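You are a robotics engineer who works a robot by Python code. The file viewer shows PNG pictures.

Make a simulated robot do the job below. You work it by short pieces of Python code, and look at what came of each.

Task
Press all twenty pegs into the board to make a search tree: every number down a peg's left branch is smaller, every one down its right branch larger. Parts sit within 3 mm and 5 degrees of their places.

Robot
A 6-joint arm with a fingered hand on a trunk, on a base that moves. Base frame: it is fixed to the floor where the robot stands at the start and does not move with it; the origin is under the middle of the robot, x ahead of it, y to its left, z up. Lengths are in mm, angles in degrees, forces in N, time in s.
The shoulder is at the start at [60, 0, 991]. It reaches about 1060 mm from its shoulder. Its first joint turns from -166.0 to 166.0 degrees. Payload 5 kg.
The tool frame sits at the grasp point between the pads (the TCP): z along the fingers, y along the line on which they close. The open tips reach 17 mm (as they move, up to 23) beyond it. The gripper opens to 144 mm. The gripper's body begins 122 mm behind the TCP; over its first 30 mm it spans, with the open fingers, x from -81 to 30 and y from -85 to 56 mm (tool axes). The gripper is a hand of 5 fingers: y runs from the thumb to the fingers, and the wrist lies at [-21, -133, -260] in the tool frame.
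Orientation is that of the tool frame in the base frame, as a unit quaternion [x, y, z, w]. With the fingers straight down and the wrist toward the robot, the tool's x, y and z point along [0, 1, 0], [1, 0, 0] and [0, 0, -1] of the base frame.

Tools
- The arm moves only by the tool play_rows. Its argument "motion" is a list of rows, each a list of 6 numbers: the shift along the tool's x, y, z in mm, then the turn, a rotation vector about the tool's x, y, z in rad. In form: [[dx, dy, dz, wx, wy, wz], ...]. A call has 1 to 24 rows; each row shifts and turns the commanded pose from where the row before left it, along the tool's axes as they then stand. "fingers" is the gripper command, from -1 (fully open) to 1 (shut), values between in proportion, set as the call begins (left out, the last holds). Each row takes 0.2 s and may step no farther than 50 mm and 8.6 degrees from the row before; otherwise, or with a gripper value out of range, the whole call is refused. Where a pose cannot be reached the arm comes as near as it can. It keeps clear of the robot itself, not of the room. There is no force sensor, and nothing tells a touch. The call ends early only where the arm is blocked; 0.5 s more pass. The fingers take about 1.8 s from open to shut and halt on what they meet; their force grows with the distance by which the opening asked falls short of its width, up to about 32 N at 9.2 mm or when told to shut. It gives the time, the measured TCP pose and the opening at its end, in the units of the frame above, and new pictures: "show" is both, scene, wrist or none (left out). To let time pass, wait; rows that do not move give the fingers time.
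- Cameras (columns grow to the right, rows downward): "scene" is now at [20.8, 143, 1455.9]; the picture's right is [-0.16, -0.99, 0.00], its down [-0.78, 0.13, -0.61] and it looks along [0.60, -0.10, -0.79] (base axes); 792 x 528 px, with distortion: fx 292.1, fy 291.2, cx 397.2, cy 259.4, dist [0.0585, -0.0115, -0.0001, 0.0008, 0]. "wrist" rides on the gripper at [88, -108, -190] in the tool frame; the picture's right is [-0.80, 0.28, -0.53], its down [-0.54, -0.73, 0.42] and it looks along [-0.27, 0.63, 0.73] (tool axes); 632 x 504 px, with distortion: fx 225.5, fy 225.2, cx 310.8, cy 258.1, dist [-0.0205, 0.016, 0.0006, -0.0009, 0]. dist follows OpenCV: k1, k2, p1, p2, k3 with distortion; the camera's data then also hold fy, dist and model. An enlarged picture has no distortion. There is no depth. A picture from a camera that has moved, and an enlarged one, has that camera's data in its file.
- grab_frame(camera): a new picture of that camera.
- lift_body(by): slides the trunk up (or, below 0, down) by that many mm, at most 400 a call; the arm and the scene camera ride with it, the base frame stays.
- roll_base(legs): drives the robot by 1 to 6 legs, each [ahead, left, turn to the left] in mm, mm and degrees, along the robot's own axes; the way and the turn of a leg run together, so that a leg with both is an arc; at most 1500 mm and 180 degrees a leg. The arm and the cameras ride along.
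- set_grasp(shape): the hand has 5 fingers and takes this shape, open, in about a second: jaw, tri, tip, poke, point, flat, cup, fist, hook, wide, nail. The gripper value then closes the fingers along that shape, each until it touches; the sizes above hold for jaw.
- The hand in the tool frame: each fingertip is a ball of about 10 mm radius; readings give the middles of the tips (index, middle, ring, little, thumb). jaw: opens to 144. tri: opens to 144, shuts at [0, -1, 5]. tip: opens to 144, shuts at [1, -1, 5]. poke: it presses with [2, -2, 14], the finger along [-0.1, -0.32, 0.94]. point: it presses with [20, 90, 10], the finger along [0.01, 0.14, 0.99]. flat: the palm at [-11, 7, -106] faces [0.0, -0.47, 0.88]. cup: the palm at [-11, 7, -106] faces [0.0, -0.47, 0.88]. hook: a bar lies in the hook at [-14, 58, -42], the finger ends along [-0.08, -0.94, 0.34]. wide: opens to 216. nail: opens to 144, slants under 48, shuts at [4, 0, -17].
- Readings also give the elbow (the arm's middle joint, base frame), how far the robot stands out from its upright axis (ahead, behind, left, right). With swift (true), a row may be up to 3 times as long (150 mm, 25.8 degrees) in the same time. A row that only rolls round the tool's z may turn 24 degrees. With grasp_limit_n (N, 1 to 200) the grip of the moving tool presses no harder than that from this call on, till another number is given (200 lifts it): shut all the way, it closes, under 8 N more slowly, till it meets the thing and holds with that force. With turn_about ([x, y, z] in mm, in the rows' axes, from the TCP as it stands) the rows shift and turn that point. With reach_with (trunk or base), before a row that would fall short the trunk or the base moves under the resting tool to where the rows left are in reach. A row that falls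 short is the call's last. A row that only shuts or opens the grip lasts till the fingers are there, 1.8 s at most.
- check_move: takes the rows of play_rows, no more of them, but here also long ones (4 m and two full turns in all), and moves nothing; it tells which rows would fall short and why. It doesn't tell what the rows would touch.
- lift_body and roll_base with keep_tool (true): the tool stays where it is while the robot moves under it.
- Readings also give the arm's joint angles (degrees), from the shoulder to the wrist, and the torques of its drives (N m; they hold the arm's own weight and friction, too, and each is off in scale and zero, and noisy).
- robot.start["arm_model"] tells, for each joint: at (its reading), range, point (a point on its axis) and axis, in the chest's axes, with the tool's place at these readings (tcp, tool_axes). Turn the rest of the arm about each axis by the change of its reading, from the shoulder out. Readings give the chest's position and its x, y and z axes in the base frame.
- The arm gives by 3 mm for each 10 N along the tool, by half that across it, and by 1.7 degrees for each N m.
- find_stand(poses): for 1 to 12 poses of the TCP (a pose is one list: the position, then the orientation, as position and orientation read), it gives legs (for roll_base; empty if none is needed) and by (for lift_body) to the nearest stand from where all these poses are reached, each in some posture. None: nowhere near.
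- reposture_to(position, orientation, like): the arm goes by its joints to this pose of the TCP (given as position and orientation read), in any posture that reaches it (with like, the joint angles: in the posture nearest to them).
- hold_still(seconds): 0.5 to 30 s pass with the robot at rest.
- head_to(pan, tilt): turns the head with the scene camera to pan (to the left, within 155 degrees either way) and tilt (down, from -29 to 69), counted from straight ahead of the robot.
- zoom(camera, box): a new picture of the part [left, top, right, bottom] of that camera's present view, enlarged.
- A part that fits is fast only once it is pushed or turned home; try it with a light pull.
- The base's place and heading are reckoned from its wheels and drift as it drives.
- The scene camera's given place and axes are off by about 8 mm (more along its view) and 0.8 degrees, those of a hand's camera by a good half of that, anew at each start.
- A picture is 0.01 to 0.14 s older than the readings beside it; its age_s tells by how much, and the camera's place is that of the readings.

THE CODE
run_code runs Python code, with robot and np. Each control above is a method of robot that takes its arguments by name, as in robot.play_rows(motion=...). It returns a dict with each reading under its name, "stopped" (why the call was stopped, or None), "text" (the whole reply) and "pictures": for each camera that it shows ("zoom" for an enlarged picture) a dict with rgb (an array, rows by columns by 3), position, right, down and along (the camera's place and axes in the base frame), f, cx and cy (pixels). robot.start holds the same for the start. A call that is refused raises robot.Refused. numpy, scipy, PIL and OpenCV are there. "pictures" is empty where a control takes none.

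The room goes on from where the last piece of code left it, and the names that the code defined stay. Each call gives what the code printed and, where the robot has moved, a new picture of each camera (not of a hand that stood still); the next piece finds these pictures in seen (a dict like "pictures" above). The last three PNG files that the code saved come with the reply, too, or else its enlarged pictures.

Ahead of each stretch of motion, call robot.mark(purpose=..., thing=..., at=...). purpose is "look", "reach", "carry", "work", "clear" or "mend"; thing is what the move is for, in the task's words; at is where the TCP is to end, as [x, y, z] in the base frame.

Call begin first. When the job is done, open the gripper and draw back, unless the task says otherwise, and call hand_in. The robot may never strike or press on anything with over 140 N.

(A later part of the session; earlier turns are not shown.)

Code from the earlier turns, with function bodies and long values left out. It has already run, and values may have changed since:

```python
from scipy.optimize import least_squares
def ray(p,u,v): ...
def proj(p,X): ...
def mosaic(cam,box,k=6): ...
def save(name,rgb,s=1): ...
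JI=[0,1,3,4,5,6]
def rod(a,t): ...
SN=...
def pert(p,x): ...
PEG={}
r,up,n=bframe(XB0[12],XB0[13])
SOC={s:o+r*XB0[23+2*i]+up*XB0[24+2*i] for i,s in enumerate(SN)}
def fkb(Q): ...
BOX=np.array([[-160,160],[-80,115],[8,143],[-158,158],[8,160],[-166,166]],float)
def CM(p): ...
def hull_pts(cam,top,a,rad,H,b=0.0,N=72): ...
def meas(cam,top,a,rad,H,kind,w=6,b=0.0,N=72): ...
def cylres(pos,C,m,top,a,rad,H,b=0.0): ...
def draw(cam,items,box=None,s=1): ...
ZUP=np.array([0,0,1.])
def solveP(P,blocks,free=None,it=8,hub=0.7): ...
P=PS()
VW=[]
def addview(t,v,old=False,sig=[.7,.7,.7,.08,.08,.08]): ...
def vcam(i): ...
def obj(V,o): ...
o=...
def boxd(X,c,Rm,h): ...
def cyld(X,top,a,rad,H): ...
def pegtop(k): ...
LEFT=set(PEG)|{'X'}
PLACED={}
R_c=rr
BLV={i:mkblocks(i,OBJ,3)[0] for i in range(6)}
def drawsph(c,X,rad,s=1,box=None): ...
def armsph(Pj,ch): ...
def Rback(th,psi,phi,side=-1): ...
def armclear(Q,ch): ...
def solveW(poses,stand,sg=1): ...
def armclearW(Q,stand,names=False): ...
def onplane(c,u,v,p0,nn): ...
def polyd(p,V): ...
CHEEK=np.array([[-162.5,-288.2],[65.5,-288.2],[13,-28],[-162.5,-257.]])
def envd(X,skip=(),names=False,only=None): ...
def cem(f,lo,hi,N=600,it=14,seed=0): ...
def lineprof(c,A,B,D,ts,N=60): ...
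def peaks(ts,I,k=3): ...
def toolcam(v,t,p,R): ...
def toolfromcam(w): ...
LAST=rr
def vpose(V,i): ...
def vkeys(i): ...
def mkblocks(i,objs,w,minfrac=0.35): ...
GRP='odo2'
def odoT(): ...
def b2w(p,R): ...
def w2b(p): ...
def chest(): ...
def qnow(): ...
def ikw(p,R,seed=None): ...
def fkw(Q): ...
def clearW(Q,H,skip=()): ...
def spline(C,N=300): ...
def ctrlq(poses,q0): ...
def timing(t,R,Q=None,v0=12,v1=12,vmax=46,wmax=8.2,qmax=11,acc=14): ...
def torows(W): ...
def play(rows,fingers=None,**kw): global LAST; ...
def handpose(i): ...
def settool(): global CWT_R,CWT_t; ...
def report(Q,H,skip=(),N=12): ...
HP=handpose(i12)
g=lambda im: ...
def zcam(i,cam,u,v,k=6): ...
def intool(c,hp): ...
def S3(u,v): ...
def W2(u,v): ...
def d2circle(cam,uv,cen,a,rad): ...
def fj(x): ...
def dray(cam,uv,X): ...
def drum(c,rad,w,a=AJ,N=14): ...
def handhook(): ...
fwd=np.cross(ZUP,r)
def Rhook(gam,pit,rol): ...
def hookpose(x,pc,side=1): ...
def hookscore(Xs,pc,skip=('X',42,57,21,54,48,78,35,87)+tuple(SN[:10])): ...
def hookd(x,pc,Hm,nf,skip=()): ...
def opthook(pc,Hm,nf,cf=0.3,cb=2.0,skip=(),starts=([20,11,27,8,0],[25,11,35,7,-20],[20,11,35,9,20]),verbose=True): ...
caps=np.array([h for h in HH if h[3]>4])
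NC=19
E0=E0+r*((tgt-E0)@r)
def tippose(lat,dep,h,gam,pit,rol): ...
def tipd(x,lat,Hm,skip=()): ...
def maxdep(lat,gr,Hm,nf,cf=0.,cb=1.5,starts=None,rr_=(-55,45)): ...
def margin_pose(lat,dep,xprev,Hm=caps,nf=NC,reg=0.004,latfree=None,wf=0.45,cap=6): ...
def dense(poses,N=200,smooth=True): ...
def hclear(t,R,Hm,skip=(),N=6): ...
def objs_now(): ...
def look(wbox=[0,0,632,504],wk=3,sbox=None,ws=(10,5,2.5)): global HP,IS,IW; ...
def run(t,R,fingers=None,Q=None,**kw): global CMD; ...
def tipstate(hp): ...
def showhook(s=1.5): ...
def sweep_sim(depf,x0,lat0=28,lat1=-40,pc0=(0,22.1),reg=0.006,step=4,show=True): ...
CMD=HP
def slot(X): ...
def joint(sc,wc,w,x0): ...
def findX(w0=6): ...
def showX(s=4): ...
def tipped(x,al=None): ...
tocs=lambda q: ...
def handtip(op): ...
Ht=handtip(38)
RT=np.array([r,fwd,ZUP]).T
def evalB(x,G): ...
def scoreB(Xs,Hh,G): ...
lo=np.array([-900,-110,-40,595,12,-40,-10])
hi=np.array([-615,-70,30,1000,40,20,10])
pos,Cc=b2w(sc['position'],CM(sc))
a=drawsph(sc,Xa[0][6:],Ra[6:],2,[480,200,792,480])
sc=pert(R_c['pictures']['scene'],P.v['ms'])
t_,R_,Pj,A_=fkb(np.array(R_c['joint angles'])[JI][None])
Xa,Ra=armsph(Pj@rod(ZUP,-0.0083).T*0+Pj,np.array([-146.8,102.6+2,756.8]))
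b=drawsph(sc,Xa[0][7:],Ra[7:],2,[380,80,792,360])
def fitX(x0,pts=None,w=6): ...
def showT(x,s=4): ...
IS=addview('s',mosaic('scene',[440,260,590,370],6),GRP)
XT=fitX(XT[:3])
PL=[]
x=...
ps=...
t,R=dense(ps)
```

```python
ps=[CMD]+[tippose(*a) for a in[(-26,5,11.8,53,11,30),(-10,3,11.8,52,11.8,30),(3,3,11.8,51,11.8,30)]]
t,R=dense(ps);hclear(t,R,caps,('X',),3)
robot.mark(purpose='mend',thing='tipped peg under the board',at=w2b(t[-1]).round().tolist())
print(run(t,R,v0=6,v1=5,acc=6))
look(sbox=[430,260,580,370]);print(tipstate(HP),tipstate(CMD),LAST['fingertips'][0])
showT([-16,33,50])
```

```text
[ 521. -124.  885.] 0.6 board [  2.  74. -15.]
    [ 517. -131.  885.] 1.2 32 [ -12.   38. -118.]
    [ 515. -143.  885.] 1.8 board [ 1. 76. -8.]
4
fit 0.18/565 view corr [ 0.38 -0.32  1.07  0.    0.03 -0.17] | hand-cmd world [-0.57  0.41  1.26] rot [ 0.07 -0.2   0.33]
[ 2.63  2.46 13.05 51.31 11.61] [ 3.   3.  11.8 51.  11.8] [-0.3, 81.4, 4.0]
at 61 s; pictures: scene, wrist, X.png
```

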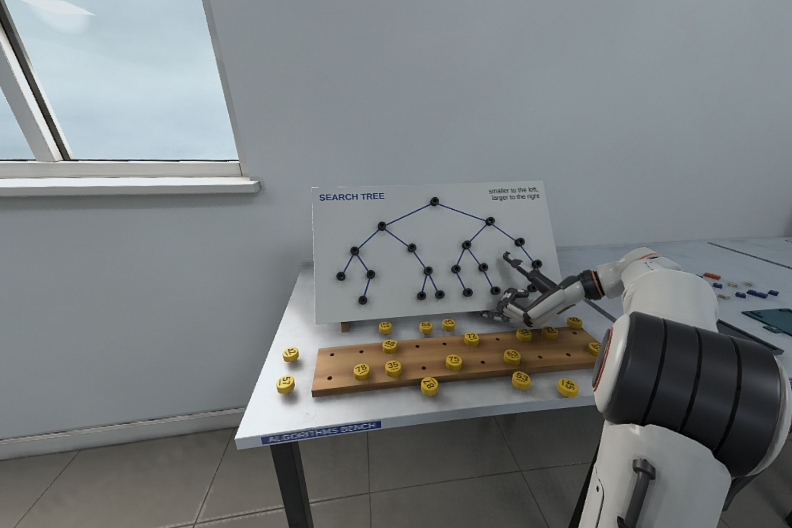

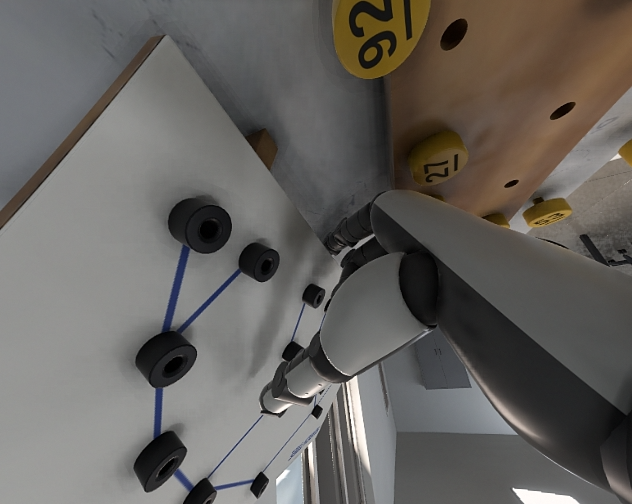

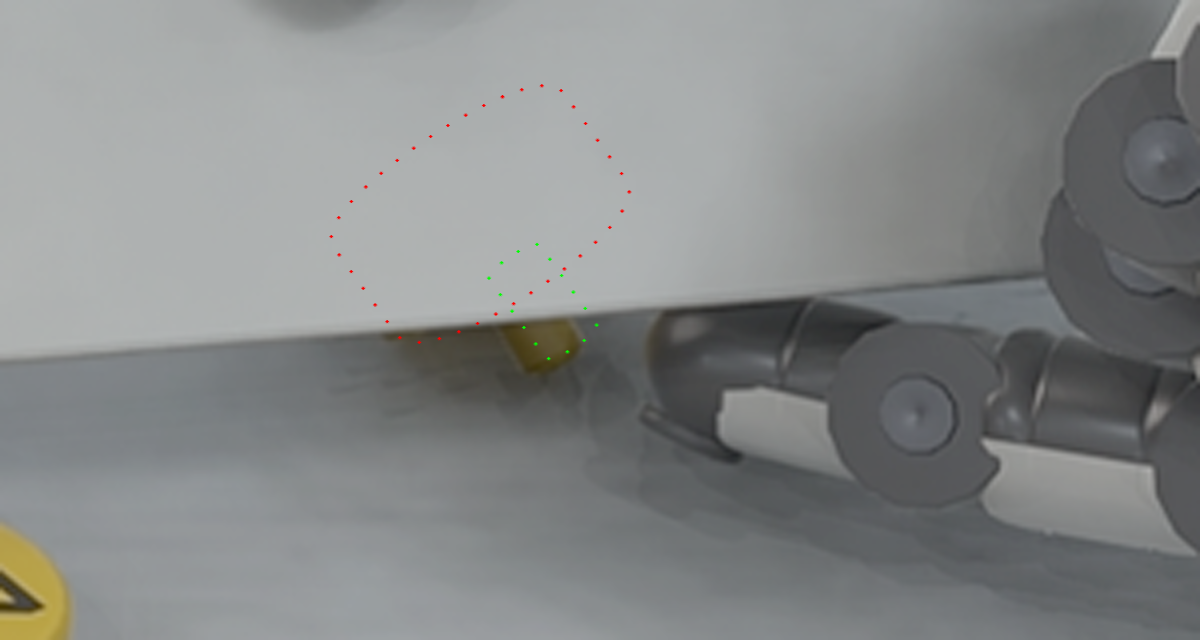

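```python
c=vcam(IS);top,a=tipped([-16,33,50,43]);uv=proj(c,top)[0].astype(int);bx=np.array([uv[0]-110,uv[1]-40]);tocs=lambda q:(np.array(q)+.5)/4-.5+bx
pts=np.array([(500,325),(512,350),(527,372),(545,372),(575,358),(580,338),(570,318)]);
def f(x):
    top,a=tipped([*x,43]);Pp,nn=hull_pts(c,top-a*14,a,3.5,11,0,100);out=[]
    for q in tocs(pts):
        j=np.linalg.norm(Pp-q,axis=1).argmin();out.append((q-Pp[j])@nn[j])
    Pp,nn=hull_pts(c,top,a,15.9,14.2,1,200)
    for q in tocs([(392,338),(440,340)]):
        j=np.linalg.norm(Pp-q,axis=1).argmin();out.append((q-Pp[j])@nn[j])
    return np.array(out)
s=least_squares(f,[-18,31,42],diff_step=1e-3);XT=s.x;top,a=tipped([*XT,43]);print(XT,s.fun,'foot',slot(top-a*25))
x=np.array([11,50,11,30]);
for lat,dep in[(0,8),(-7,15),(-14,21),(-20,26),(-24,29)]:
    y=margin_pose(lat,dep,x,reg=0.003,cap=3);x=y[:4].copy();d,X=tipd([dep,*x],lat,caps);nm=envd(X,('X',),True)[1];print(lat,dep,y[:5].round(1),[(str(nm[j]),caps[j,:3].round().tolist(),round(d[j],1)) for j in NC+np.argsort(d[NC:])[:3]])
```

```text
[-17.32  30.62  39.53] [ 0.16  0.86  0.54 -0.38  0.18 -0.14  0.34 -1.89  1.36] foot [-9.55 21.21  2.6 ]
0 8 [11.3 50.  11.  30.   3. ] [('27', [11.0, 29.0, -124.0], np.float64(4.5)), ('27', [10.0, 22.0, -130.0], np.float64(5.2)), ('rack', [12.0, 36.0, -118.0], np.float64(5.5))]
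-7 15 [11.3 52.4  6.2 30.3  3. ] [('27', [8.0, 16.0, -136.0], np.float64(3.0)), ('rack', [-12.0, 38.0, -118.0], np.float64(3.2)), ('rack', [11.0, 29.0, -124.0], np.float64(4.2))]
-14 21 [10.9 50.2  5.6 29.8  2.3] [('RLRR', [-14.0, 10.0, -45.0], np.float64(2.3)), ('RLRR', [-14.0, 10.0, -45.0], np.float64(2.3)), ('32', [-12.0, 38.0, -118.0], np.float64(2.3))]
-20 26 [10.1 45.8  7.5 29.4  0.3] [('board', [-15.0, 45.0, -45.0], np.float64(0.3)), ('board', [-15.0, 45.0, -45.0], np.float64(0.3)), ('32', [-12.0, 38.0, -118.0], np.float64(0.3))]
-24 29 [ 9.9 39.2  7.9 31.7  0. ] [('board', [-15.0, 45.0, -45.0], np.float64(0.0)), ('board', [-15.0, 45.0, -45.0], np.float64(0.0)), ('32', [-12.0, 31.0, -124.0], np.float64(0.0))]
at 61 s; pictures: none, as the robot has not moved
```

```python
ps=[CMD]+[tippose(*a) for a in[(3.5,8,10.8,50,10.8,30),(-0.5,12.5,10.4,49,9.6,30),(-9,21,10.2,45,8.4,30),(-16,28.5,10.2,40,8,31)]]
t,R=dense(ps);hclear(t,R,caps,('X',),3)
robot.mark(purpose='mend',thing='tipped peg under the board',at=w2b(t[-1]).round().tolist())
print(run(t,R,v0=4,v1=4,acc=1))
look(sbox=[430,260,580,370]);print(tipstate(HP),tipstate(CMD),LAST['fingertips'][0])
showT([-33,46,25])
```

```text
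[ 518. -157.  884.] 0.8 table [ 0. 80.  2.]
    [ 522. -153.  883.] 0.1 32 [ -12.   38. -118.]
    [ 527. -148.  882.] -2.6 32 [ -12.   38. -118.]
13
fit 0.45/557 view corr [ 0.32 -0.32  0.29  0.05  0.13  0.12] | hand-cmd world [-0.5   1.1   0.07] rot [-0.14  0.28  0.24]
[-16.84  27.43  10.2   40.24   8.3 ] [-16.   28.5  10.2  40.    8. ] [-0.3, 81.4, 4.0]
at 69 s; pictures: scene, wrist, X.png
```

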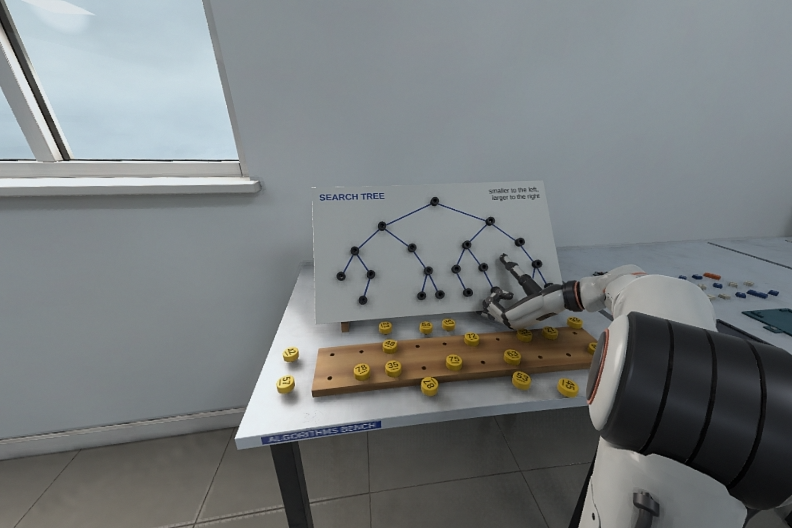

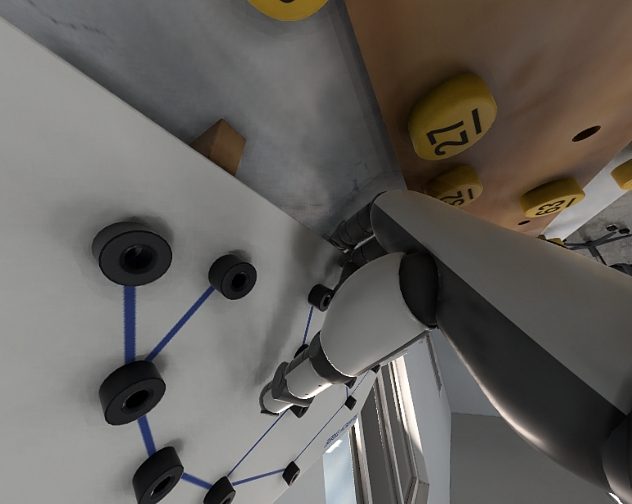

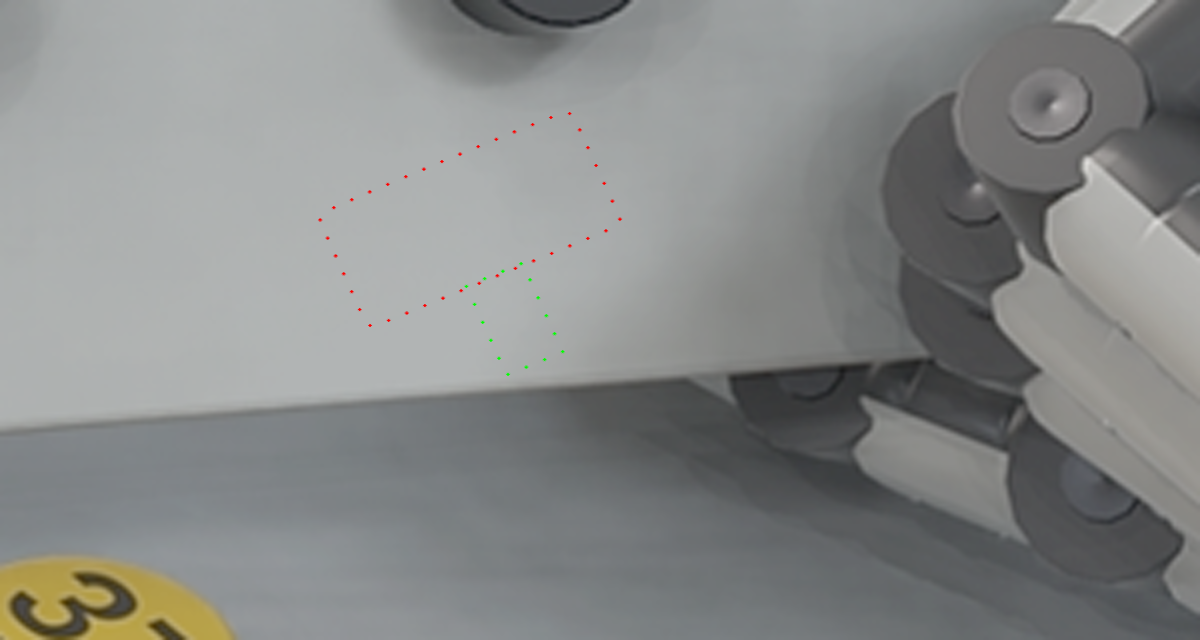

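```python
def armsph(Pj,ch):
    S=[];Rr=[]
    for a,b,r0,r1,N in[(1,2,65,66,6),(2,3,66,48,3),(3,4,44,38,9),(4,5,49,42,3)]:
        for t in np.linspace(0,1,N):S.append(Pj[:,a]*(1-t)+Pj[:,b]*t+ch);Rr.append(r0+(r1-r0)*t)
    return np.stack(S,1),np.array(Rr)
G=E0+r*(-32)+fwd*46+ZUP*16.5
lo=np.array([-900,-110,-15,700,12,-40,-10]);hi=np.array([-615,-72,15,1000,40,20,10])
for psi in(-15,-5,5,15):
    lo[5],hi[5]=psi-0.01,psi+0.01
    def f(Xs):
        Q,e,s,da,d1,d2,_,_=scoreB(Xs,Ht,G);return np.minimum(np.minimum(da/2.5,d1),d2+8)-e-np.maximum(0,35-s)
    x=cem(f,lo,hi,N=300,it=12);Q,e,s,da,d1,d2,dh,dA=scoreB([x],Ht,G);print(x.round(1),Q.round(),s.round(),da,dA.argmin(),d1,Ht[dh[0].argmin()],d2)
```

```text
[-720.9  -73.3    1.7  904.3   22.5  -14.   -10. ] [[ 84.  66.  37. -94.  86. -12.]] [45.] [17.07] 7 [6.67] [ 0.5 29.   5.  10. ] [0.98]
[-743.7  -72.6   -2.6  855.2   22.6   -4.6  -10. ] [[ 80.  56.  48. -91.  74. -10.]] [60.] [17.28] 10 [6.91] [ 0.5 29.   5.  10. ] [0.99]
[-786.4  -73.     1.1  889.9   22.2    4.    -9.7] [[ 85.  60.  46. -89.  62.  -8.]] [56.] [11.94] 11 [4.89] [ 0.5 29.   5.  10. ] [1.1]
[-808.9  -73.7   15.   946.3   20.8   14.1   -9.9] [[101.  63.  49. -94.  48.   1.]] [55.] [-0.18] 12 [-0.01] [  95.  -117.  -199.5   20. ] [0.98]
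at 69 s; pictures: none, as the robot has not moved
```

```python
VCH=None
def chest():
    if VCH is not None:return VCH
    A=np.array(LAST['chest axes']).T;hd=np.arctan2(A[1,0],A[0,0]);return b2w(np.array(LAST['chest position'],float),rod(ZUP,hd))
def dists(Q,H,only='back',skip=()):
    t,R,Pj=fkw(Q);X=np.einsum('nij,kj->nki',R,H[:,:3])+t[:,None];Xa,Ra=armsph(Pj,0)
    return envd(np.concatenate([X,Xa],1),skip,only=only)-np.r_[H[:,3],Ra]
def optpath(C,freeidx,H,marg=35,only='back',skip=(),wl=3e-3,N=40,it=60,extra=None):
    C=np.array(C,float);Hs=H[::2]
    def f(x):
        D=C.copy();D[freeidx]=x.reshape(-1,6);Q=spline(D,N);d=dists(Q,Hs,only,skip).min(1)
        lim=np.maximum(np.maximum(BOX[:,0]+4-Q,Q-BOX[:,1]+4),0).sum(1)+np.maximum(25-Q[:,4],0)
        return np.r_[np.maximum(marg-d,0)/5,np.sqrt(wl)*np.diff(D,axis=0).ravel(),np.sqrt(wl)*np.diff(D,2,axis=0).ravel(),lim]
    s=least_squares(f,C[freeidx].ravel(),diff_step=None,max_nfev=it,x_scale=10);C[freeidx]=s.x.reshape(-1,6);return C
bL=o+r*(-742)+fwd*(-72.5);VCH=(np.array([bL[0],bL[1],865]),np.eye(3));print(VCH[0])
Ho=handtip(56);Rg=Rback(23,-6,-9,1);pg=G-Rg[:,2]*4.2
qg,s=ikw(pg,Rg,[80,56,48,-91,74,-10]);bis=fwd*np.cos(np.radians(27))+ZUP*np.sin(np.radians(27))
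qa,_=ikw(pg+bis*40,Rg,qg);qb,_=ikw(pg+bis*85,Rback(26,-4,-9,1),qa);print(qg,qa,qb,[clearW(q,Ho,('X',))[:2] for q in(qg,qa,qb)])
for qt in[[80,-5,85,-70,60,-10],[80,-15,90,-80,70,-10],[80,-20,95,-80,60,-10]]:
    t,R,Pj=fkw(np.array(qt,float));X=Ho[:,:3]@R[0].T+t[0];print(qt,((t[0]-o)@RT).round(),R[0][:,2],X.min(0).round(),X.max(0).round(),Pj[0,2].round())
qt=np.array([78,-15,90,-80,70,-10.])
C=optpath([qt,qt*.75+qb*.25,qt*.5+qb*.5-[8,0,0,0,0,0],qt*.25+qb*.75-[8,0,0,0,0,0],qb,qb],[1,2,3,4],Ho,marg=45);print(C.round());report(spline(C),Ho,('X',))
VCH=None
```

```text
[636.06 718.5  865.  ]
[ 82.6   58.01  45.65 -91.39  75.33  -9.33] [ 79.88  59.87  39.78 -91.31  80.19 -14.14] [ 77.55  59.14  36.63 -87.94  81.54 -17.44] [(array([0.16]), array(['table'], dtype='<U5')), (array([18.32]), array(['table'], dtype='<U5')), (array([21.81]), array(['wall'], dtype='<U5'))]
[80, -5, 85, -70, 60, -10] [-141.  -57.   96.] [-0.73 -0.27 -0.62] [ 601.   80. 1175.] [ 801.  318. 1330.] [ 697.  710. 1221.]
[80, -15, 90, -80, 70, -10] [-230. -113.  145.] [-0.8  -0.18 -0.58] [ 555.  173. 1222.] [ 775.  390. 1363.] [ 686.  771. 1217.]
[80, -20, 95, -80, 60, -10] [-232. -107.  170.] [-0.83 -0.31 -0.47] [ 556.  175. 1237.] [ 763.  420. 1379.] [ 681.  801. 1211.]
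[[ 78. -15.  90. -80.  70. -10.]
 [ 83.  -0.  80. -79.  86.  -5.]
 [ 80.  -5.  50. -59.  90.   4.]
 [ 76.  20.  51. -30.  89.   5.]
 [ 78.  43.  56. -65.  85.  -6.]
 [ 78.  59.  37. -88.  82. -17.]]
    [ 571.  198. 1217.] 116.1 board [95.0, -117.0, -200.0]
    [ 590.  177. 1216.] 115.8 wall [95.0, -117.0, -200.0]
    [ 630.  169. 1251.] 98.2 wall [95.0, -117.0, -200.0]
    [ 681.  158. 1274.] 77.8 wall [95.0, -117.0, -200.0]
    [ 729.  138. 1262.] 55.9 wall [95.0, -117.0, -200.0]
    [ 770.  110. 1219.] 31.4 wall [95.0, -117.0, -200.0]
    [ 797.   79. 1152.] 7.5 wall [95.0, -117.0, -200.0]
    [ 800.   49. 1065.] -10.3 wall [95.0, -117.0, -200.0]
    [778.  27. 984.] -15.5 wall [95.0, -117.0, -200.0]
    [768.  21. 962.] -14.9 wall [95.0, -117.0, -200.0]
    [718.  -5. 887.] -2.8 wall [95.0, -117.0, -200.0]
    [663. -44. 848.] 13.2 board arm8
   smin 50 q range [ 77. -15.  37. -88.  70. -17.] [ 81.  59.  90. -42.  89.   4.]
at 69 s; pictures: none, as the robot has not moved
```

```python
def sparse(H,gap=0.9):
    keep=[]
    for h in H[np.argsort(-H[:,3])]:
        if all(np.linalg.norm(h[:3]-k[:3])>gap*h[3] for k in keep):keep.append(h)
    return np.array(keep)
def allX(Q,H):
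    t,R,Pj=fkw(Q);X=np.einsum('nij,kj->nki',R,H[:,:3])+t[:,None];Xa,Ra=armsph(Pj,0);return np.concatenate([X,Xa],1),np.r_[H[:,3],Ra]
def optpath(C,freeidx,H,marg=35,only='back',skip=(),wl=2e-3,N=45,it=40,travel=None):
    C=np.array(C,float);Hs=sparse(H);K=len(C);Bm=spline(np.eye(K),N);fi=np.array(freeidx)
    def pen(Q):
        X,rad=allX(Q,Hs);d=envd(X,skip,only=only)-rad;v=np.maximum(marg-d,0)/10
        c=np.sqrt((v**4).sum(1)+1e-12)+np.maximum(np.maximum(BOX[:,0]+4-Q,Q-BOX[:,1]+4),0).sum(1)*.5+np.maximum(28-Q[:,4],0)*.3
        if travel is not None:
            L=(X[travel]-o)@RT;c[travel]+=np.sqrt((np.maximum(np.minimum(L[:,0]+rad+375,85-(L[:,2]-rad)),0)**2).sum())/5
        return c
    D1=np.kron(np.vstack([np.diff(np.eye(K),axis=0),1.5*np.diff(np.eye(K),2,axis=0)]),np.eye(6))*np.sqrt(wl);cols=(fi[:,None]*6+np.arange(6)).ravel()
    def full(x):
        D=C.copy();D[fi]=x.reshape(-1,6);return D
    def f(x):
        D=full(x);return np.r_[pen(Bm@D),D1@D.ravel()]
    def J(x):
        Q=Bm@full(x);c0=pen(Q);Gd=np.stack([(pen(Q+0.02*np.eye(6)[j])-c0)/0.02 for j in range(6)],1)
        return np.vstack([(Bm[:,fi][:,:,None]*Gd[:,None,:]).reshape(N,-1),D1[:,cols]])
    s=least_squares(f,C[fi].ravel(),J,max_nfev=it,x_scale=10);return full(s.x),s.cost
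VCH=(np.array([bL[0],bL[1],865]),np.eye(3));out=[]
for qt,qm in[([78,-15,90,-80,70,-10],[72,20,50,-60,60,-10]),([75,-35,125,-60,40,-10],[72,20,90,-80,35,-10]),([75,-35,125,-60,40,-100],[72,20,90,-80,35,-70]),([75,-35,125,-60,40,80],[72,20,90,-80,35,50]),([78,-15,90,-30,70,-60],[72,20,50,-30,70,-60]),([78,-15,90,-30,70,40],[72,20,50,-30,70,40])]:
    qt,qm=np.array(qt,float),np.array(qm,float)
    C,c=optpath([qt,(2*qt+qm)/3,(qt+2*qm)/3,qm,(2*qm+qa)/3,(qm+2*qa)/3,(qm+6*qa)/7,qa],range(7),Ho,marg=45,travel=0,it=60)
    d=dists(spline(C,60),Ho).min(1);out.append((c,C));print(round(c,1),C[0].round(),C[3].round(),d[::5].round())
VCH=None
```

```text
486.4 [ 78. -15.  90. -80.  70. -10.] [ 77.  14.  50. -45.  43. -18.] [120.  91.  61.  46.  40.  37.  35.  33.  30.  23.  19.  34.]
177.9 [ 41. -53. 129. -78.  51. -37.] [ 71.  11. 107. -89.  42. -33.] [58. 29. 40. 44. 44. 43. 42. 40. 35. 32. 26. 35.]
209.0 [ 71. -41. 123. -74.  26. -83.] [ 72.   5. 106. -79.  35. -56.] [62. 46. 35. 31. 41. 42. 36. 37. 32. 26. 28. 33.]
964.8 [ 75. -41. 119. -61.  38.  80.] [ 77.  20.  98. -86.  34.  43.] [73. 25. 13. 24. 28. 27. 28. 28. 25. 23. 30. 33.]
215.3 [ 77.   5.  76. -42.  29. -17.] [ 76.  18.  83. -62.  28. -24.] [58. 37. 39. 45. 46. 45. 44. 38. 35. 30. 28. 23.]
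443.0 [ 89.  35.  29.   4.  27. -25.] [ 80.  37.  31. -30.  43. -40.] [84. 53. 45. 49. 49. 42. 35. 34. 23. 19. 31. 33.]
at 69 s; pictures: none, as the robot has not moved
```

```python
QT=out[4][1][0].copy();QT[4]=32;CL0=out[4][1].copy()
ps=[CMD]+[tippose(*a) for a in[(-10,21,10.6,44,8.6,30),(-2,11,11,49,10,30),(2,0,12,52,12.8,30),(4,-13,14,53,15,30),(6,-26,22,52,16,30),(10,-36,45,50,16,30)]]
t1,R1=dense(ps,100);hclear(t1,R1,caps,('X',),3)
q1,_=ikw(t1[-1],R1[-1],qnow());q2,_=ikw(t1[-1]-fwd*35+ZUP*55,R1[-1],q1);q3,_=ikw(t1[-1]-fwd*90+ZUP*130,R1[-1],q2)
Q=spline([q1,q2,q3,(q3+QT)/2+[0,-8,-6,0,0,0],QT]);report(Q,caps,('X',),6);t2,R2,_=fkw(Q)
d0=clearW(Q[::3],caps,('X',))[0].min();assert d0>3
robot.mark(purpose='clear',thing='peg under the board',at=w2b(t2[-1]).round().tolist())
t=np.vstack([t1,t2[1:]]);R=np.concatenate([R1,R2[1:]]);Qf=np.vstack([np.tile(q1,(100,1)),Q[1:]])
W=timing(t,R,Qf,v0=6,v1=14,acc=7);rows=torows(W);k=int(np.argmax([w[0][2]>t1[-1][2]+50 for w in W]));print(len(rows),k)
play(rows[:k]);play(rows[k:],fingers=0.22);CMD=W[-1];print(LAST['joint angles'],QT,LAST['opening'],LAST['fingertips'])
M=mosaic('scene',[430,290,560,370],6);save('ms.png',g(M['rgb']))
```

```text
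[ 525. -148.  883.] -2.7 32 [ -12.   38. -118.]
    [ 515. -154.  885.] 1.5 table [ 0. 80.  2.]
    [ 503. -153.  888.] 3.0 27 [  12.   36. -118.]
    [ 476. -157.  919.] 19.2 board [0.0, 80.0, 2.0]
    [ 443. -158.  969.] 62.1 32 [1.0, 75.0, -12.0]
    [ 410. -172. 1001.] 81.8 32 [0.0, 80.0, 2.0]
    [ 370. -214. 1013.] 92.0 27 [0.0, 80.0, 2.0]
    [ 299. -309. 1015.] 128.0 83 [0.0, 80.0, 2.0]
    [ 164. -461. 1024.] 210.3 table [0.0, -82.0, 4.0]
   smin 71 q range [ 49.   3.  71. -42.  32. -17.] [ 77.  18.  81.  17. 125.  72.]
36 9
[77.3, 5.5, 0.0, 76.0, -42.4, 31.9, -16.8] [ 77.4    5.36  75.98 -41.95  32.   -17.24] 57.0 [[0.3, 37.8, 5.1], [-13.0, -5.2, -67.6], [-35.3, -9.8, -79.1], [-51.8, -11.9, -88.3], [0.5, -39.1, 4.3]]
at 78 s; pictures: scene, wrist, ms.png
```

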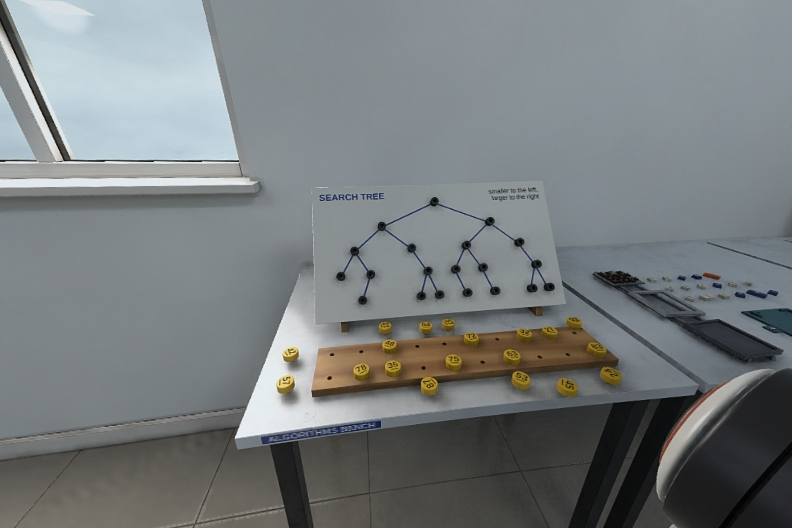

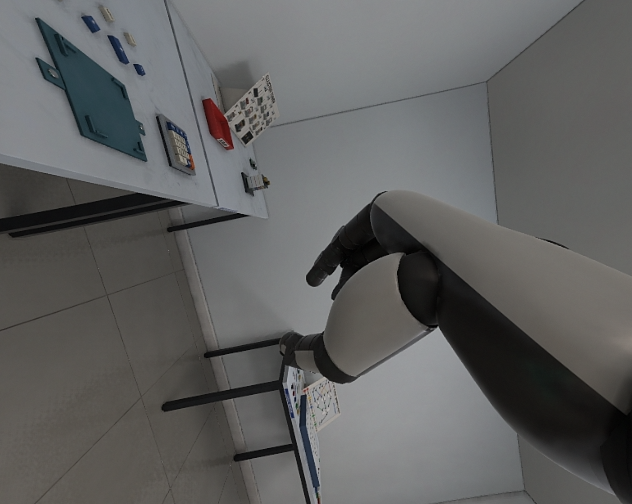

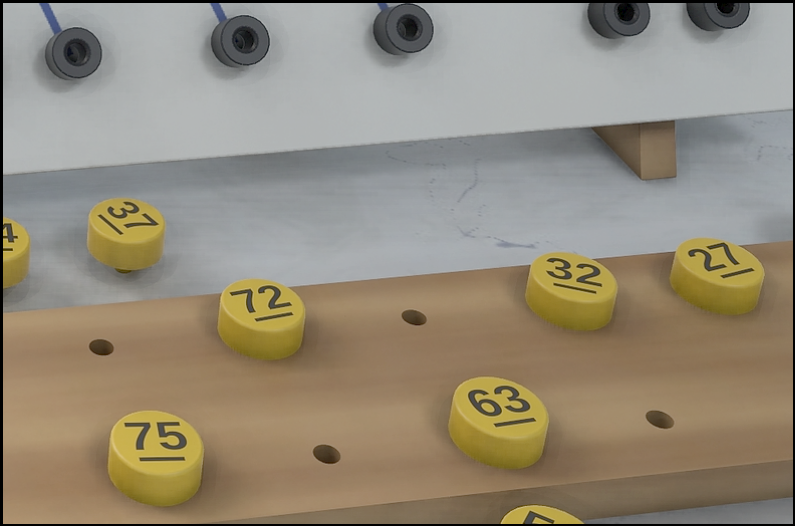

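```python
M=mosaic('scene',[0,370,340,528],3);ii=addview('s',M,GRP);c=vcam(ii)
its=[]
for f_,col in[(268,(255,0,0)),(283,(0,255,0)),(298,(0,0,255))]:
    X=np.array([o+r*s_+fwd*f_ for s_ in np.linspace(-1400,-300,50)]);X[:,2]=0;its.append((proj(c,X),col))
save('wall.png',draw(c,its,None,1.5))
```

```text
at 78 s; pictures: wall.png
```

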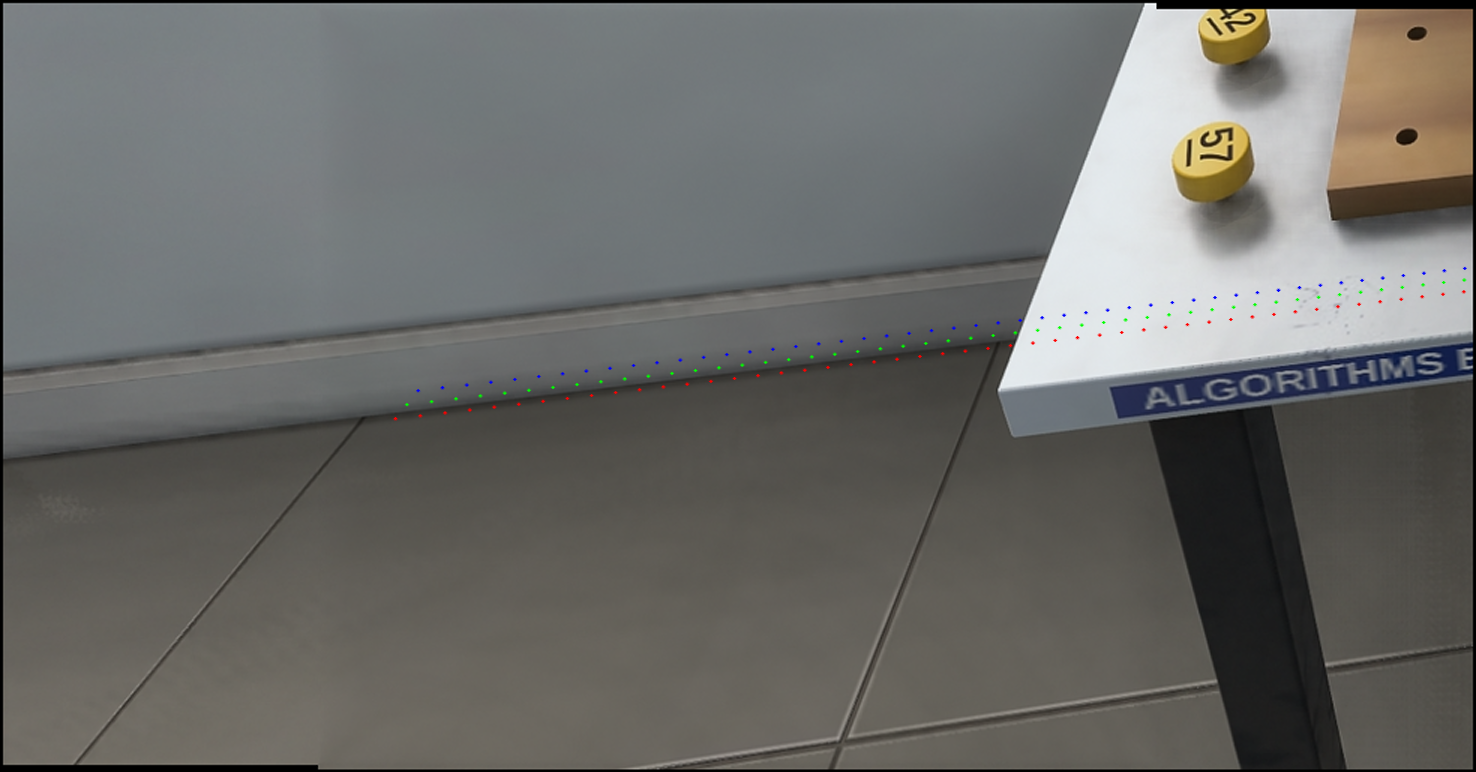

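```python
c0,Rc=chest();wp=[c0[:2],np.array([50,790.]),np.array([560,780.])]
legs=[[*(Rc[:2,:2].T@(b-a)).round().tolist(),0] for a,b in zip(wp[:-1],wp[1:])];print(legs)
dm=[]
for a,b in zip(wp[:-1],wp[1:]):
    for f_ in np.linspace(0,1,25):
        VCH=(np.r_[a+(b-a)*f_,865],Rc);dm.append(clearW(qnow(),Ho)[0][0])
VCH=None;print(min(dm));assert min(dm)>30
robot.mark(purpose='reach',thing='peg behind the board',at=[700,130,1180])
LAST=robot.lift_body(by=108)
LAST=robot.head_to(pan=-85,tilt=38)
LAST=robot.roll_base(legs=legs);print(LAST['text'])
```

```text
[[188.0, 688.0, 0], [510.0, -6.0, 0]]
52.608937794431874
time_s: 88.3
position: [693.8, 66.2, 1192.7]
orientation: [0.879, 0.193, -0.313, 0.303]
opening: 57.0
shape: tip
fingertips: [[0.3, 37.8, 5.1], [-13.0, -5.2, -67.6], [-35.3, -9.8, -79.1], [-51.8, -11.9, -88.3], [0.5, -39.1, 4.3]]
joint angles: [77.3, 5.5, 0.0, 75.8, -42.2, 32.2, -17.0]
joint torques: [0.35, -24.12, -1.23, -19.39, -0.83, -2.76, 0.31]
elbow: [620.7, 719.8, 1211.4]
trunk travel left (down, up): [-274.0, 316.0]
robot x, y, heading: [546.1, 783.9, 1.3]
stands out: [319.0, 319.0, 319.0, 772.0]
chest position: [545.6, 788.7, 863.6]
chest axes: [[0.9998, 0.0223, -0.0011], [-0.0223, 0.9998, 0.001], [0.0011, -0.001, 1.0]]
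head pan, tilt: [-85.0, 37.9]
at 88 s; pictures: scene, wrist
```

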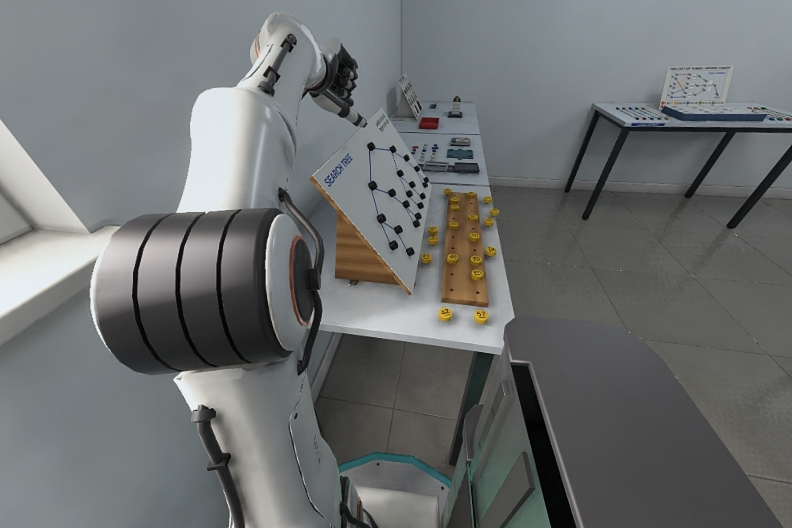

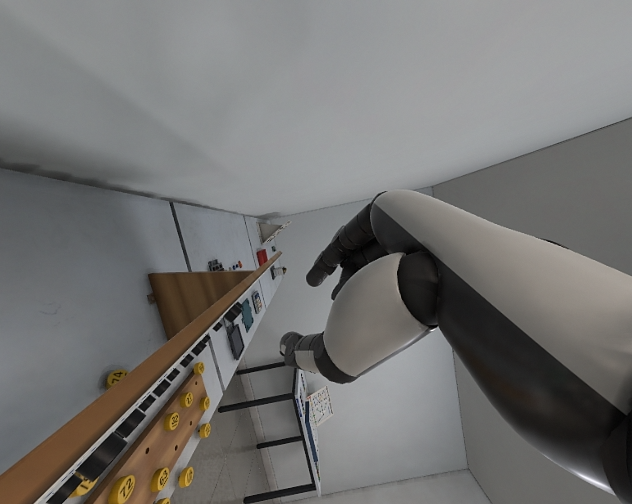

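```python
P.add('odo3',P.v['odo2']*0,[25,25,3]);P.v['odo3']=P.v['odo2'].copy();GRP='odo3'
MS7=mosaic('scene',[300,105,520,350],6);IS=addview('s',MS7,GRP)
MW7=mosaic('wrist',[40,240,300,504],5);IW=addview('w',MW7,GRP)
bl=[]
sc0=robot.grab_frame(camera='scene')['pictures']['scene']
for o_,uv in[(('p',42),(445,313)),(('p',57),(481,315)),(('p',21),(426,257)),(('p',78),(477,272)),(('p',24),(488,199)),(('p',92),(447,191))]:
    a,d=ray(sc0,*uv);q=proj(MS7,a+d*500)[0]
    bl.append((['odo3'],(lambda V,o_=o_,q=q:proj(vcam(IS),obj(V,o_)[0])[0]-q),1.))
print(solveP(P,bl,free=['odo3'],hub=20),P.v['odo3'])
for w in(12,6,3):
    for i in(IS,IW):BLV[i]=mkblocks(i,[o_ for o_ in objs_now() if o_!=('p',32) and not(i==IW and o_[0]=='s')],w)[0]
    print(solveP(P,BLV[IS]+BLV[IW],free=['odo3',('v',IS),('v',IW)],hub=w/5),P.v['odo3'],P.v[('v',IS)],P.v[('v',IW)])
c,Rc=chest();print('chest',c,(c-o)@RT,np.degrees(np.arctan2(Rc[1,0],Rc[0,0])))
zx=zcam(IW,'wrist',117,380,8);save('num.png',g(zx['rgb']),1.5)
c=vcam(IS);ck=[np.array([o+r*s_+fwd*f_+ZUP*z_ for f_,z_ in np.linspace(a,b,15)]) for s_ in(-267,) for a,b in zip(CHEEK,np.roll(CHEEK,-1,0))]
save('ms.png',draw(c,[(proj(c,np.vstack(ck)),(255,0,0))],None,0.8))
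```

```text
(np.float64(1.1210750450513842), 12) [-11.99  -0.79  -1.52]
(np.float64(0.18533480214268797), 2885) [-12.8    1.58  -1.59] [ 1.   -0.13 -0.03 -0.01  0.01  0.06] [-1.01  0.14  0.29  0.03  0.03  0.06]
(np.float64(0.11507536568095497), 2853) [-12.97   1.49  -1.59] [ 1.04 -0.04  0.03 -0.    0.01  0.06] [-1.05  0.04  0.12  0.04  0.03  0.07]
(np.float64(0.11534017099359084), 2841) [-12.95   1.44  -1.59] [ 1.01 -0.03  0.06 -0.    0.01  0.06] [-1.02  0.03  0.16  0.05  0.03  0.06]
chest [554.38 774.66 863.6 ] [-792.09 -158.03 -226.72] -0.3162520805975952
at 88 s; pictures: num.png, ms.png
```

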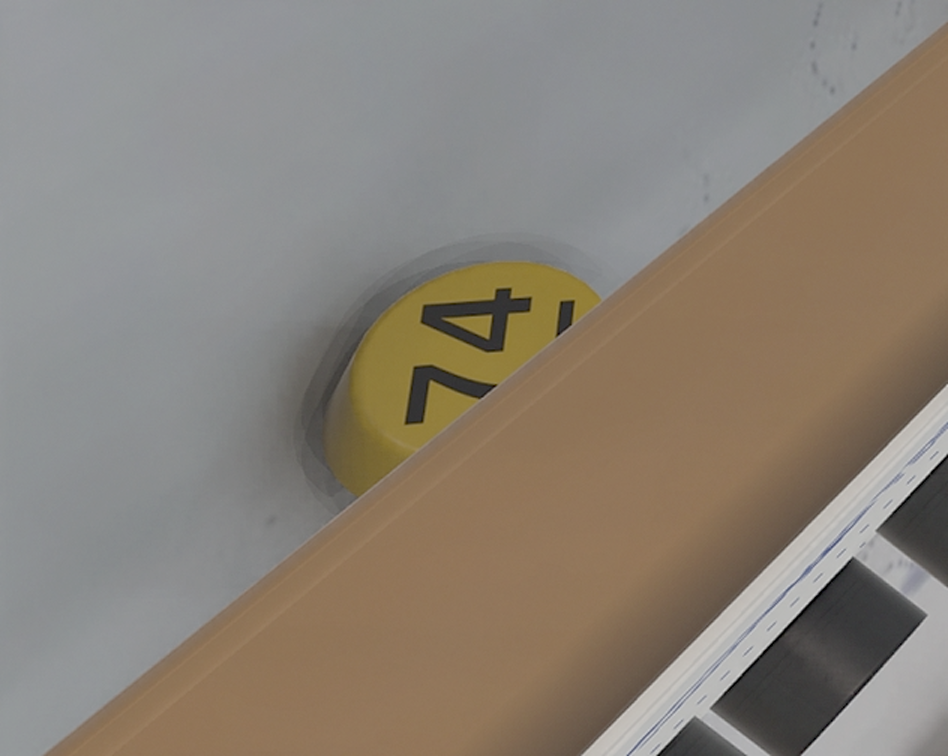

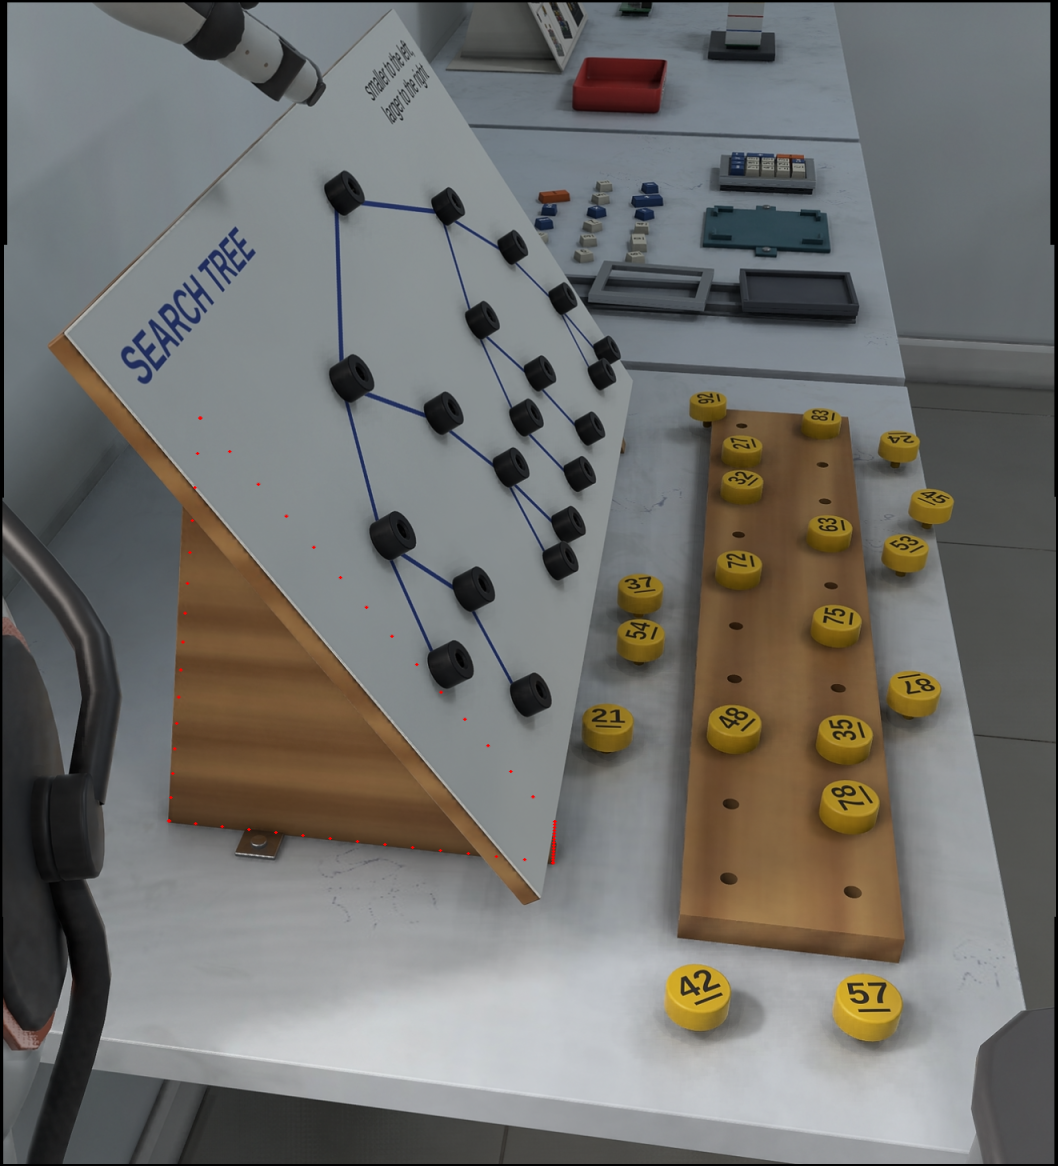

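```python
NUMS=sorted(list(PEG)+[74]);DEST=dict(zip(NUMS,SN));print(DEST)
CHEEK=np.array([[-162.5,-288.2],[67,-288.2],[17,-23],[-162.5,-257.]])
pts=(np.array([(357,495),(332,468),(326,430),(340,390),(370,325),(410,292),(460,268),(520,262),(570,277),(600,297)])+.5)/1.5-.5
rim=(np.array([(420,450),(385,437),(358,410),(350,375),(360,345)])+.5)/1.5-.5
def f(x):
    top,a=tipped([*x,43]);Pp,nn=hull_pts(zx,top,a,15.9,14.2,1,300);out=[]
    for q in pts:
        j=np.linalg.norm(Pp-q,axis=1).argmin();out.append((q-Pp[j])@nn[j])
    return np.array(out+[d2circle(zx,q,top-a*0.3,a,15.6) for q in rim])
for h0 in(-30,0,30):
    s=least_squares(f,[-30,48,h0],diff_step=1e-3);print(s.x,s.cost)
XT=s.x;top,a=tipped([*XT,43]);zg=dict(zx);zg['rgb']=g(zx['rgb'])
save('num.png',draw(zg,[(hull_pts(zx,top,a,15.9,14.2,1,50)[0],(255,0,0))],[180,140,450,380],2))
```

```text
{21: 'LLL', 24: 'LL', 27: 'LLRL', 32: 'LLR', 35: 'L', 37: 'LR', 42: 'LRRL', 45: 'LRR', 48: 'LRRR', 53: 'root', 54: 'RLL', 57: 'RLLR', 63: 'RL', 72: 'RLR', 74: 'RLRR', 75: 'R', 78: 'RR', 83: 'RRRL', 87: 'RRR', 92: 'RRRR'}
[-19.01  50.82  15.99] 20.40125764756674
[-19.01  50.82  15.99] 20.401255273852026
[-19.01  50.82  15.99] 20.40124429841691
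at 88 s; pictures: num.png
```

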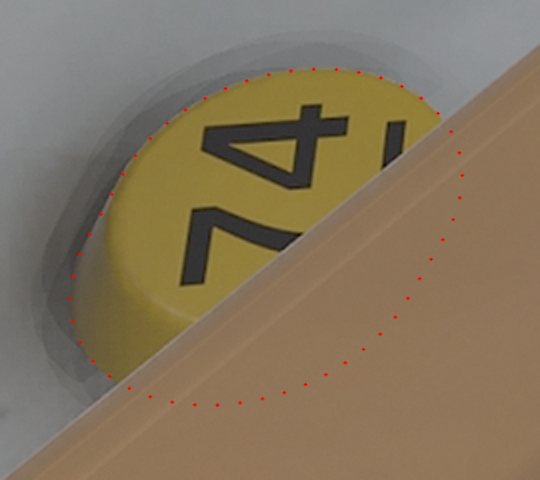

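```python
import inspect
def envd(X,skip=(),names=False,only=None):
    fwd=np.cross(ZUP,r);RB=np.array([r,up,n]).T;RT=np.array([r,fwd,ZUP]).T;D={}
    K=P.v['K'];L=(X-o)@RT
    D['board']=boxd(X,o+up*(-124.3)+n*(-20.0),RB,np.array([329,178.8,6.1]))
    D['table']=boxd(L,np.array([-425.5+1400,-71,-288.2-15]),np.eye(3),np.array([1400,340,15]))
    D['wall']=282-L[...,1]
    D['sill']=boxd(L,np.array([-1030,285,0.]),np.eye(3),np.array([510,65,20]))
    a=polyd(L[...,1:],CHEEK);b=np.abs(np.abs(L[...,0])-259)-8.5
    D['cheek']=np.hypot(np.maximum(a,0),np.maximum(b,0))+np.minimum(np.maximum(a,b),0)
    if only!='back':
        D['rack']=boxd(X,K[:3]+r*4.5*K[4]-fwd*K[5]/2-ZUP*8.5,RT,np.array([313.5,57.8,8.8]))
        for s_ in SN:
            if s_ in skip:continue
            D[s_]=cyld(X,SOC[s_],n,11,14)
            if s_ in PLACED:D[s_]=np.minimum(D[s_],cyld(X,SOC[s_]+n*14,n,16,14))
        for k in LEFT:
            if k not in skip:D[k]=cyld(X,pegtop(k),ZUP,16,25)
    for k in skip:D.pop(k,None)
    A=np.stack(list(D.values()),-1)
    return (A.min(-1),np.array(list(map(str,D)))[A.argmin(-1)]) if names else A.min(-1)
LEFT.discard('X')
top,aX=tipped([*XT,43]);G=top-aX*7.1
lo=np.array([-900,-110,-1,700,12,-40,-7]);hi=np.array([-615,-64,0,1000,40,20,7])
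for psi in(-12,-6,0,5):
    lo[5],hi[5]=psi-0.01,psi+0.01
    def f(Xs):
        Q,e,s,da,d1,d2,_,_=scoreB(Xs,Ht,G);return np.minimum(np.minimum(da/2.2,d1),d2+8)-e-np.maximum(0,40-s)
    x=cem(f,lo,hi,N=300,it=12);Q,e,s,da,d1,d2,dh,dA=scoreB([x],Ht,G);Rg=Rback(*x[4:7],1)
    print(x.round(1),Q.round(),s.round(),da,dA.argmin(),d1,d2,'misalign',np.degrees(np.arcsin(Rg[:,1]@aX)).round(1))
```

```text
[-712.5  -64.8   -0.6  882.7   24.6  -12.    -7. ] [[ 82.  61.  43. -93.  82.  -7.]] [53.] [16.25] 8 [7.46] [1.59] misalign -21.6
[-746.8  -64.1   -0.5  910.1   24.6   -6.    -6.8] [[ 83.  64.  40. -92.  74.  -5.]] [49.] [14.66] 7 [7.18] [1.69] misalign -17.5
[-770.4  -64.6   -0.2  924.    24.8    0.    -6.3] [[ 84.  64.  42. -91.  65.  -2.]] [51.] [15.31] 10 [7.06] [1.91] misalign -13.3
[-773.9  -64.     0.   890.6   24.1    4.1   -7. ] [[ 85.  59.  48. -90.  60.  -3.]] [58.] [12.46] 11 [5.77] [1.58] misalign -10.8
at 88 s; pictures: none, as the robot has not moved
```

```python
c0,Rc=chest();bL=o+r*(-765)+fwd*(-67);leg=[*(Rc[:2,:2].T@(bL[:2]-c0[:2])).round().tolist(),0];print(leg)
VCH=(np.r_[bL[:2],864],Rc);print(clearW(qnow(),Ho));VCH=None
robot.mark(purpose='reach',thing='peg 74',at=[785,50,1222])
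LAST=robot.roll_base(legs=[leg]);LAST=robot.lift_body(by=30);print(LAST['text'])
P.add('odo4',[0,0,0],[25,25,3]);P.v['odo4']=P.v['odo3'].copy();GRP='odo4'
IS=addview('s',mosaic('scene',[330,115,570,360],6),GRP);IW=addview('w',mosaic('wrist',[0,180,330,504],4),GRP)
for w in(16,8,4,2.5):
    BLV[IS]=mkblocks(IS,[o_ for o_ in objs_now() if o_!=('p',32)],w)[0]
    res_=solveP(P,BLV[IS],free=['odo4'],hub=w/5)
print(res_,P.v['odo4'])
c,Rc=chest();print('chest',c,(c-o)@RT,np.degrees(np.arctan2(Rc[1,0],Rc[0,0])));HP=handpose(IW);CMD=HP;print(HP[0],fkw(qnow())[0])
save('mw.png',g(VW[IW]['v']['rgb']),0.7)
```

```text
[89.0, -33.0, 0]
(array([55.64]), array(['board'], dtype='<U5'), [[0.0, -38.0, 4.0]])
time_s: 90.8
position: [783.8, 33.4, 1221.5]
orientation: [0.879, 0.195, -0.311, 0.304]
opening: 57.0
shape: tip
fingertips: [[0.3, 37.8, 5.1], [-13.0, -5.2, -67.6], [-35.3, -9.8, -79.1], [-51.8, -11.9, -88.3], [0.5, -39.1, 4.3]]
joint angles: [77.4, 5.5, 0.0, 75.7, -41.7, 32.1, -17.3]
joint torques: [-0.05, -24.33, -1.23, -19.19, -0.73, -2.77, 0.21]
elbow: [710.1, 687.2, 1242.3]
trunk travel left (down, up): [-304.0, 286.0]
robot x, y, heading: [638.7, 762.2, 1.4]
stands out: [319.0, 319.0, 319.0, 772.0]
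chest position: [633.8, 756.1, 895.0]
chest axes: [[0.9997, 0.0242, 0.0002], [-0.0242, 0.9997, 0.001], [-0.0002, -0.001, 1.0]]
head pan, tilt: [-85.0, 37.9]
(np.float64(0.10783813949124613), 2313) [-10.25   0.66  -1.53]
chest [643.52 739.56 895.  ] [-763.54  -66.59 -195.32] -0.14397560588050937
[ 773.47   12.68 1221.76] [[ 772.46   12.65 1224.03]]
at 91 s; pictures: scene, wrist, mw.png
```

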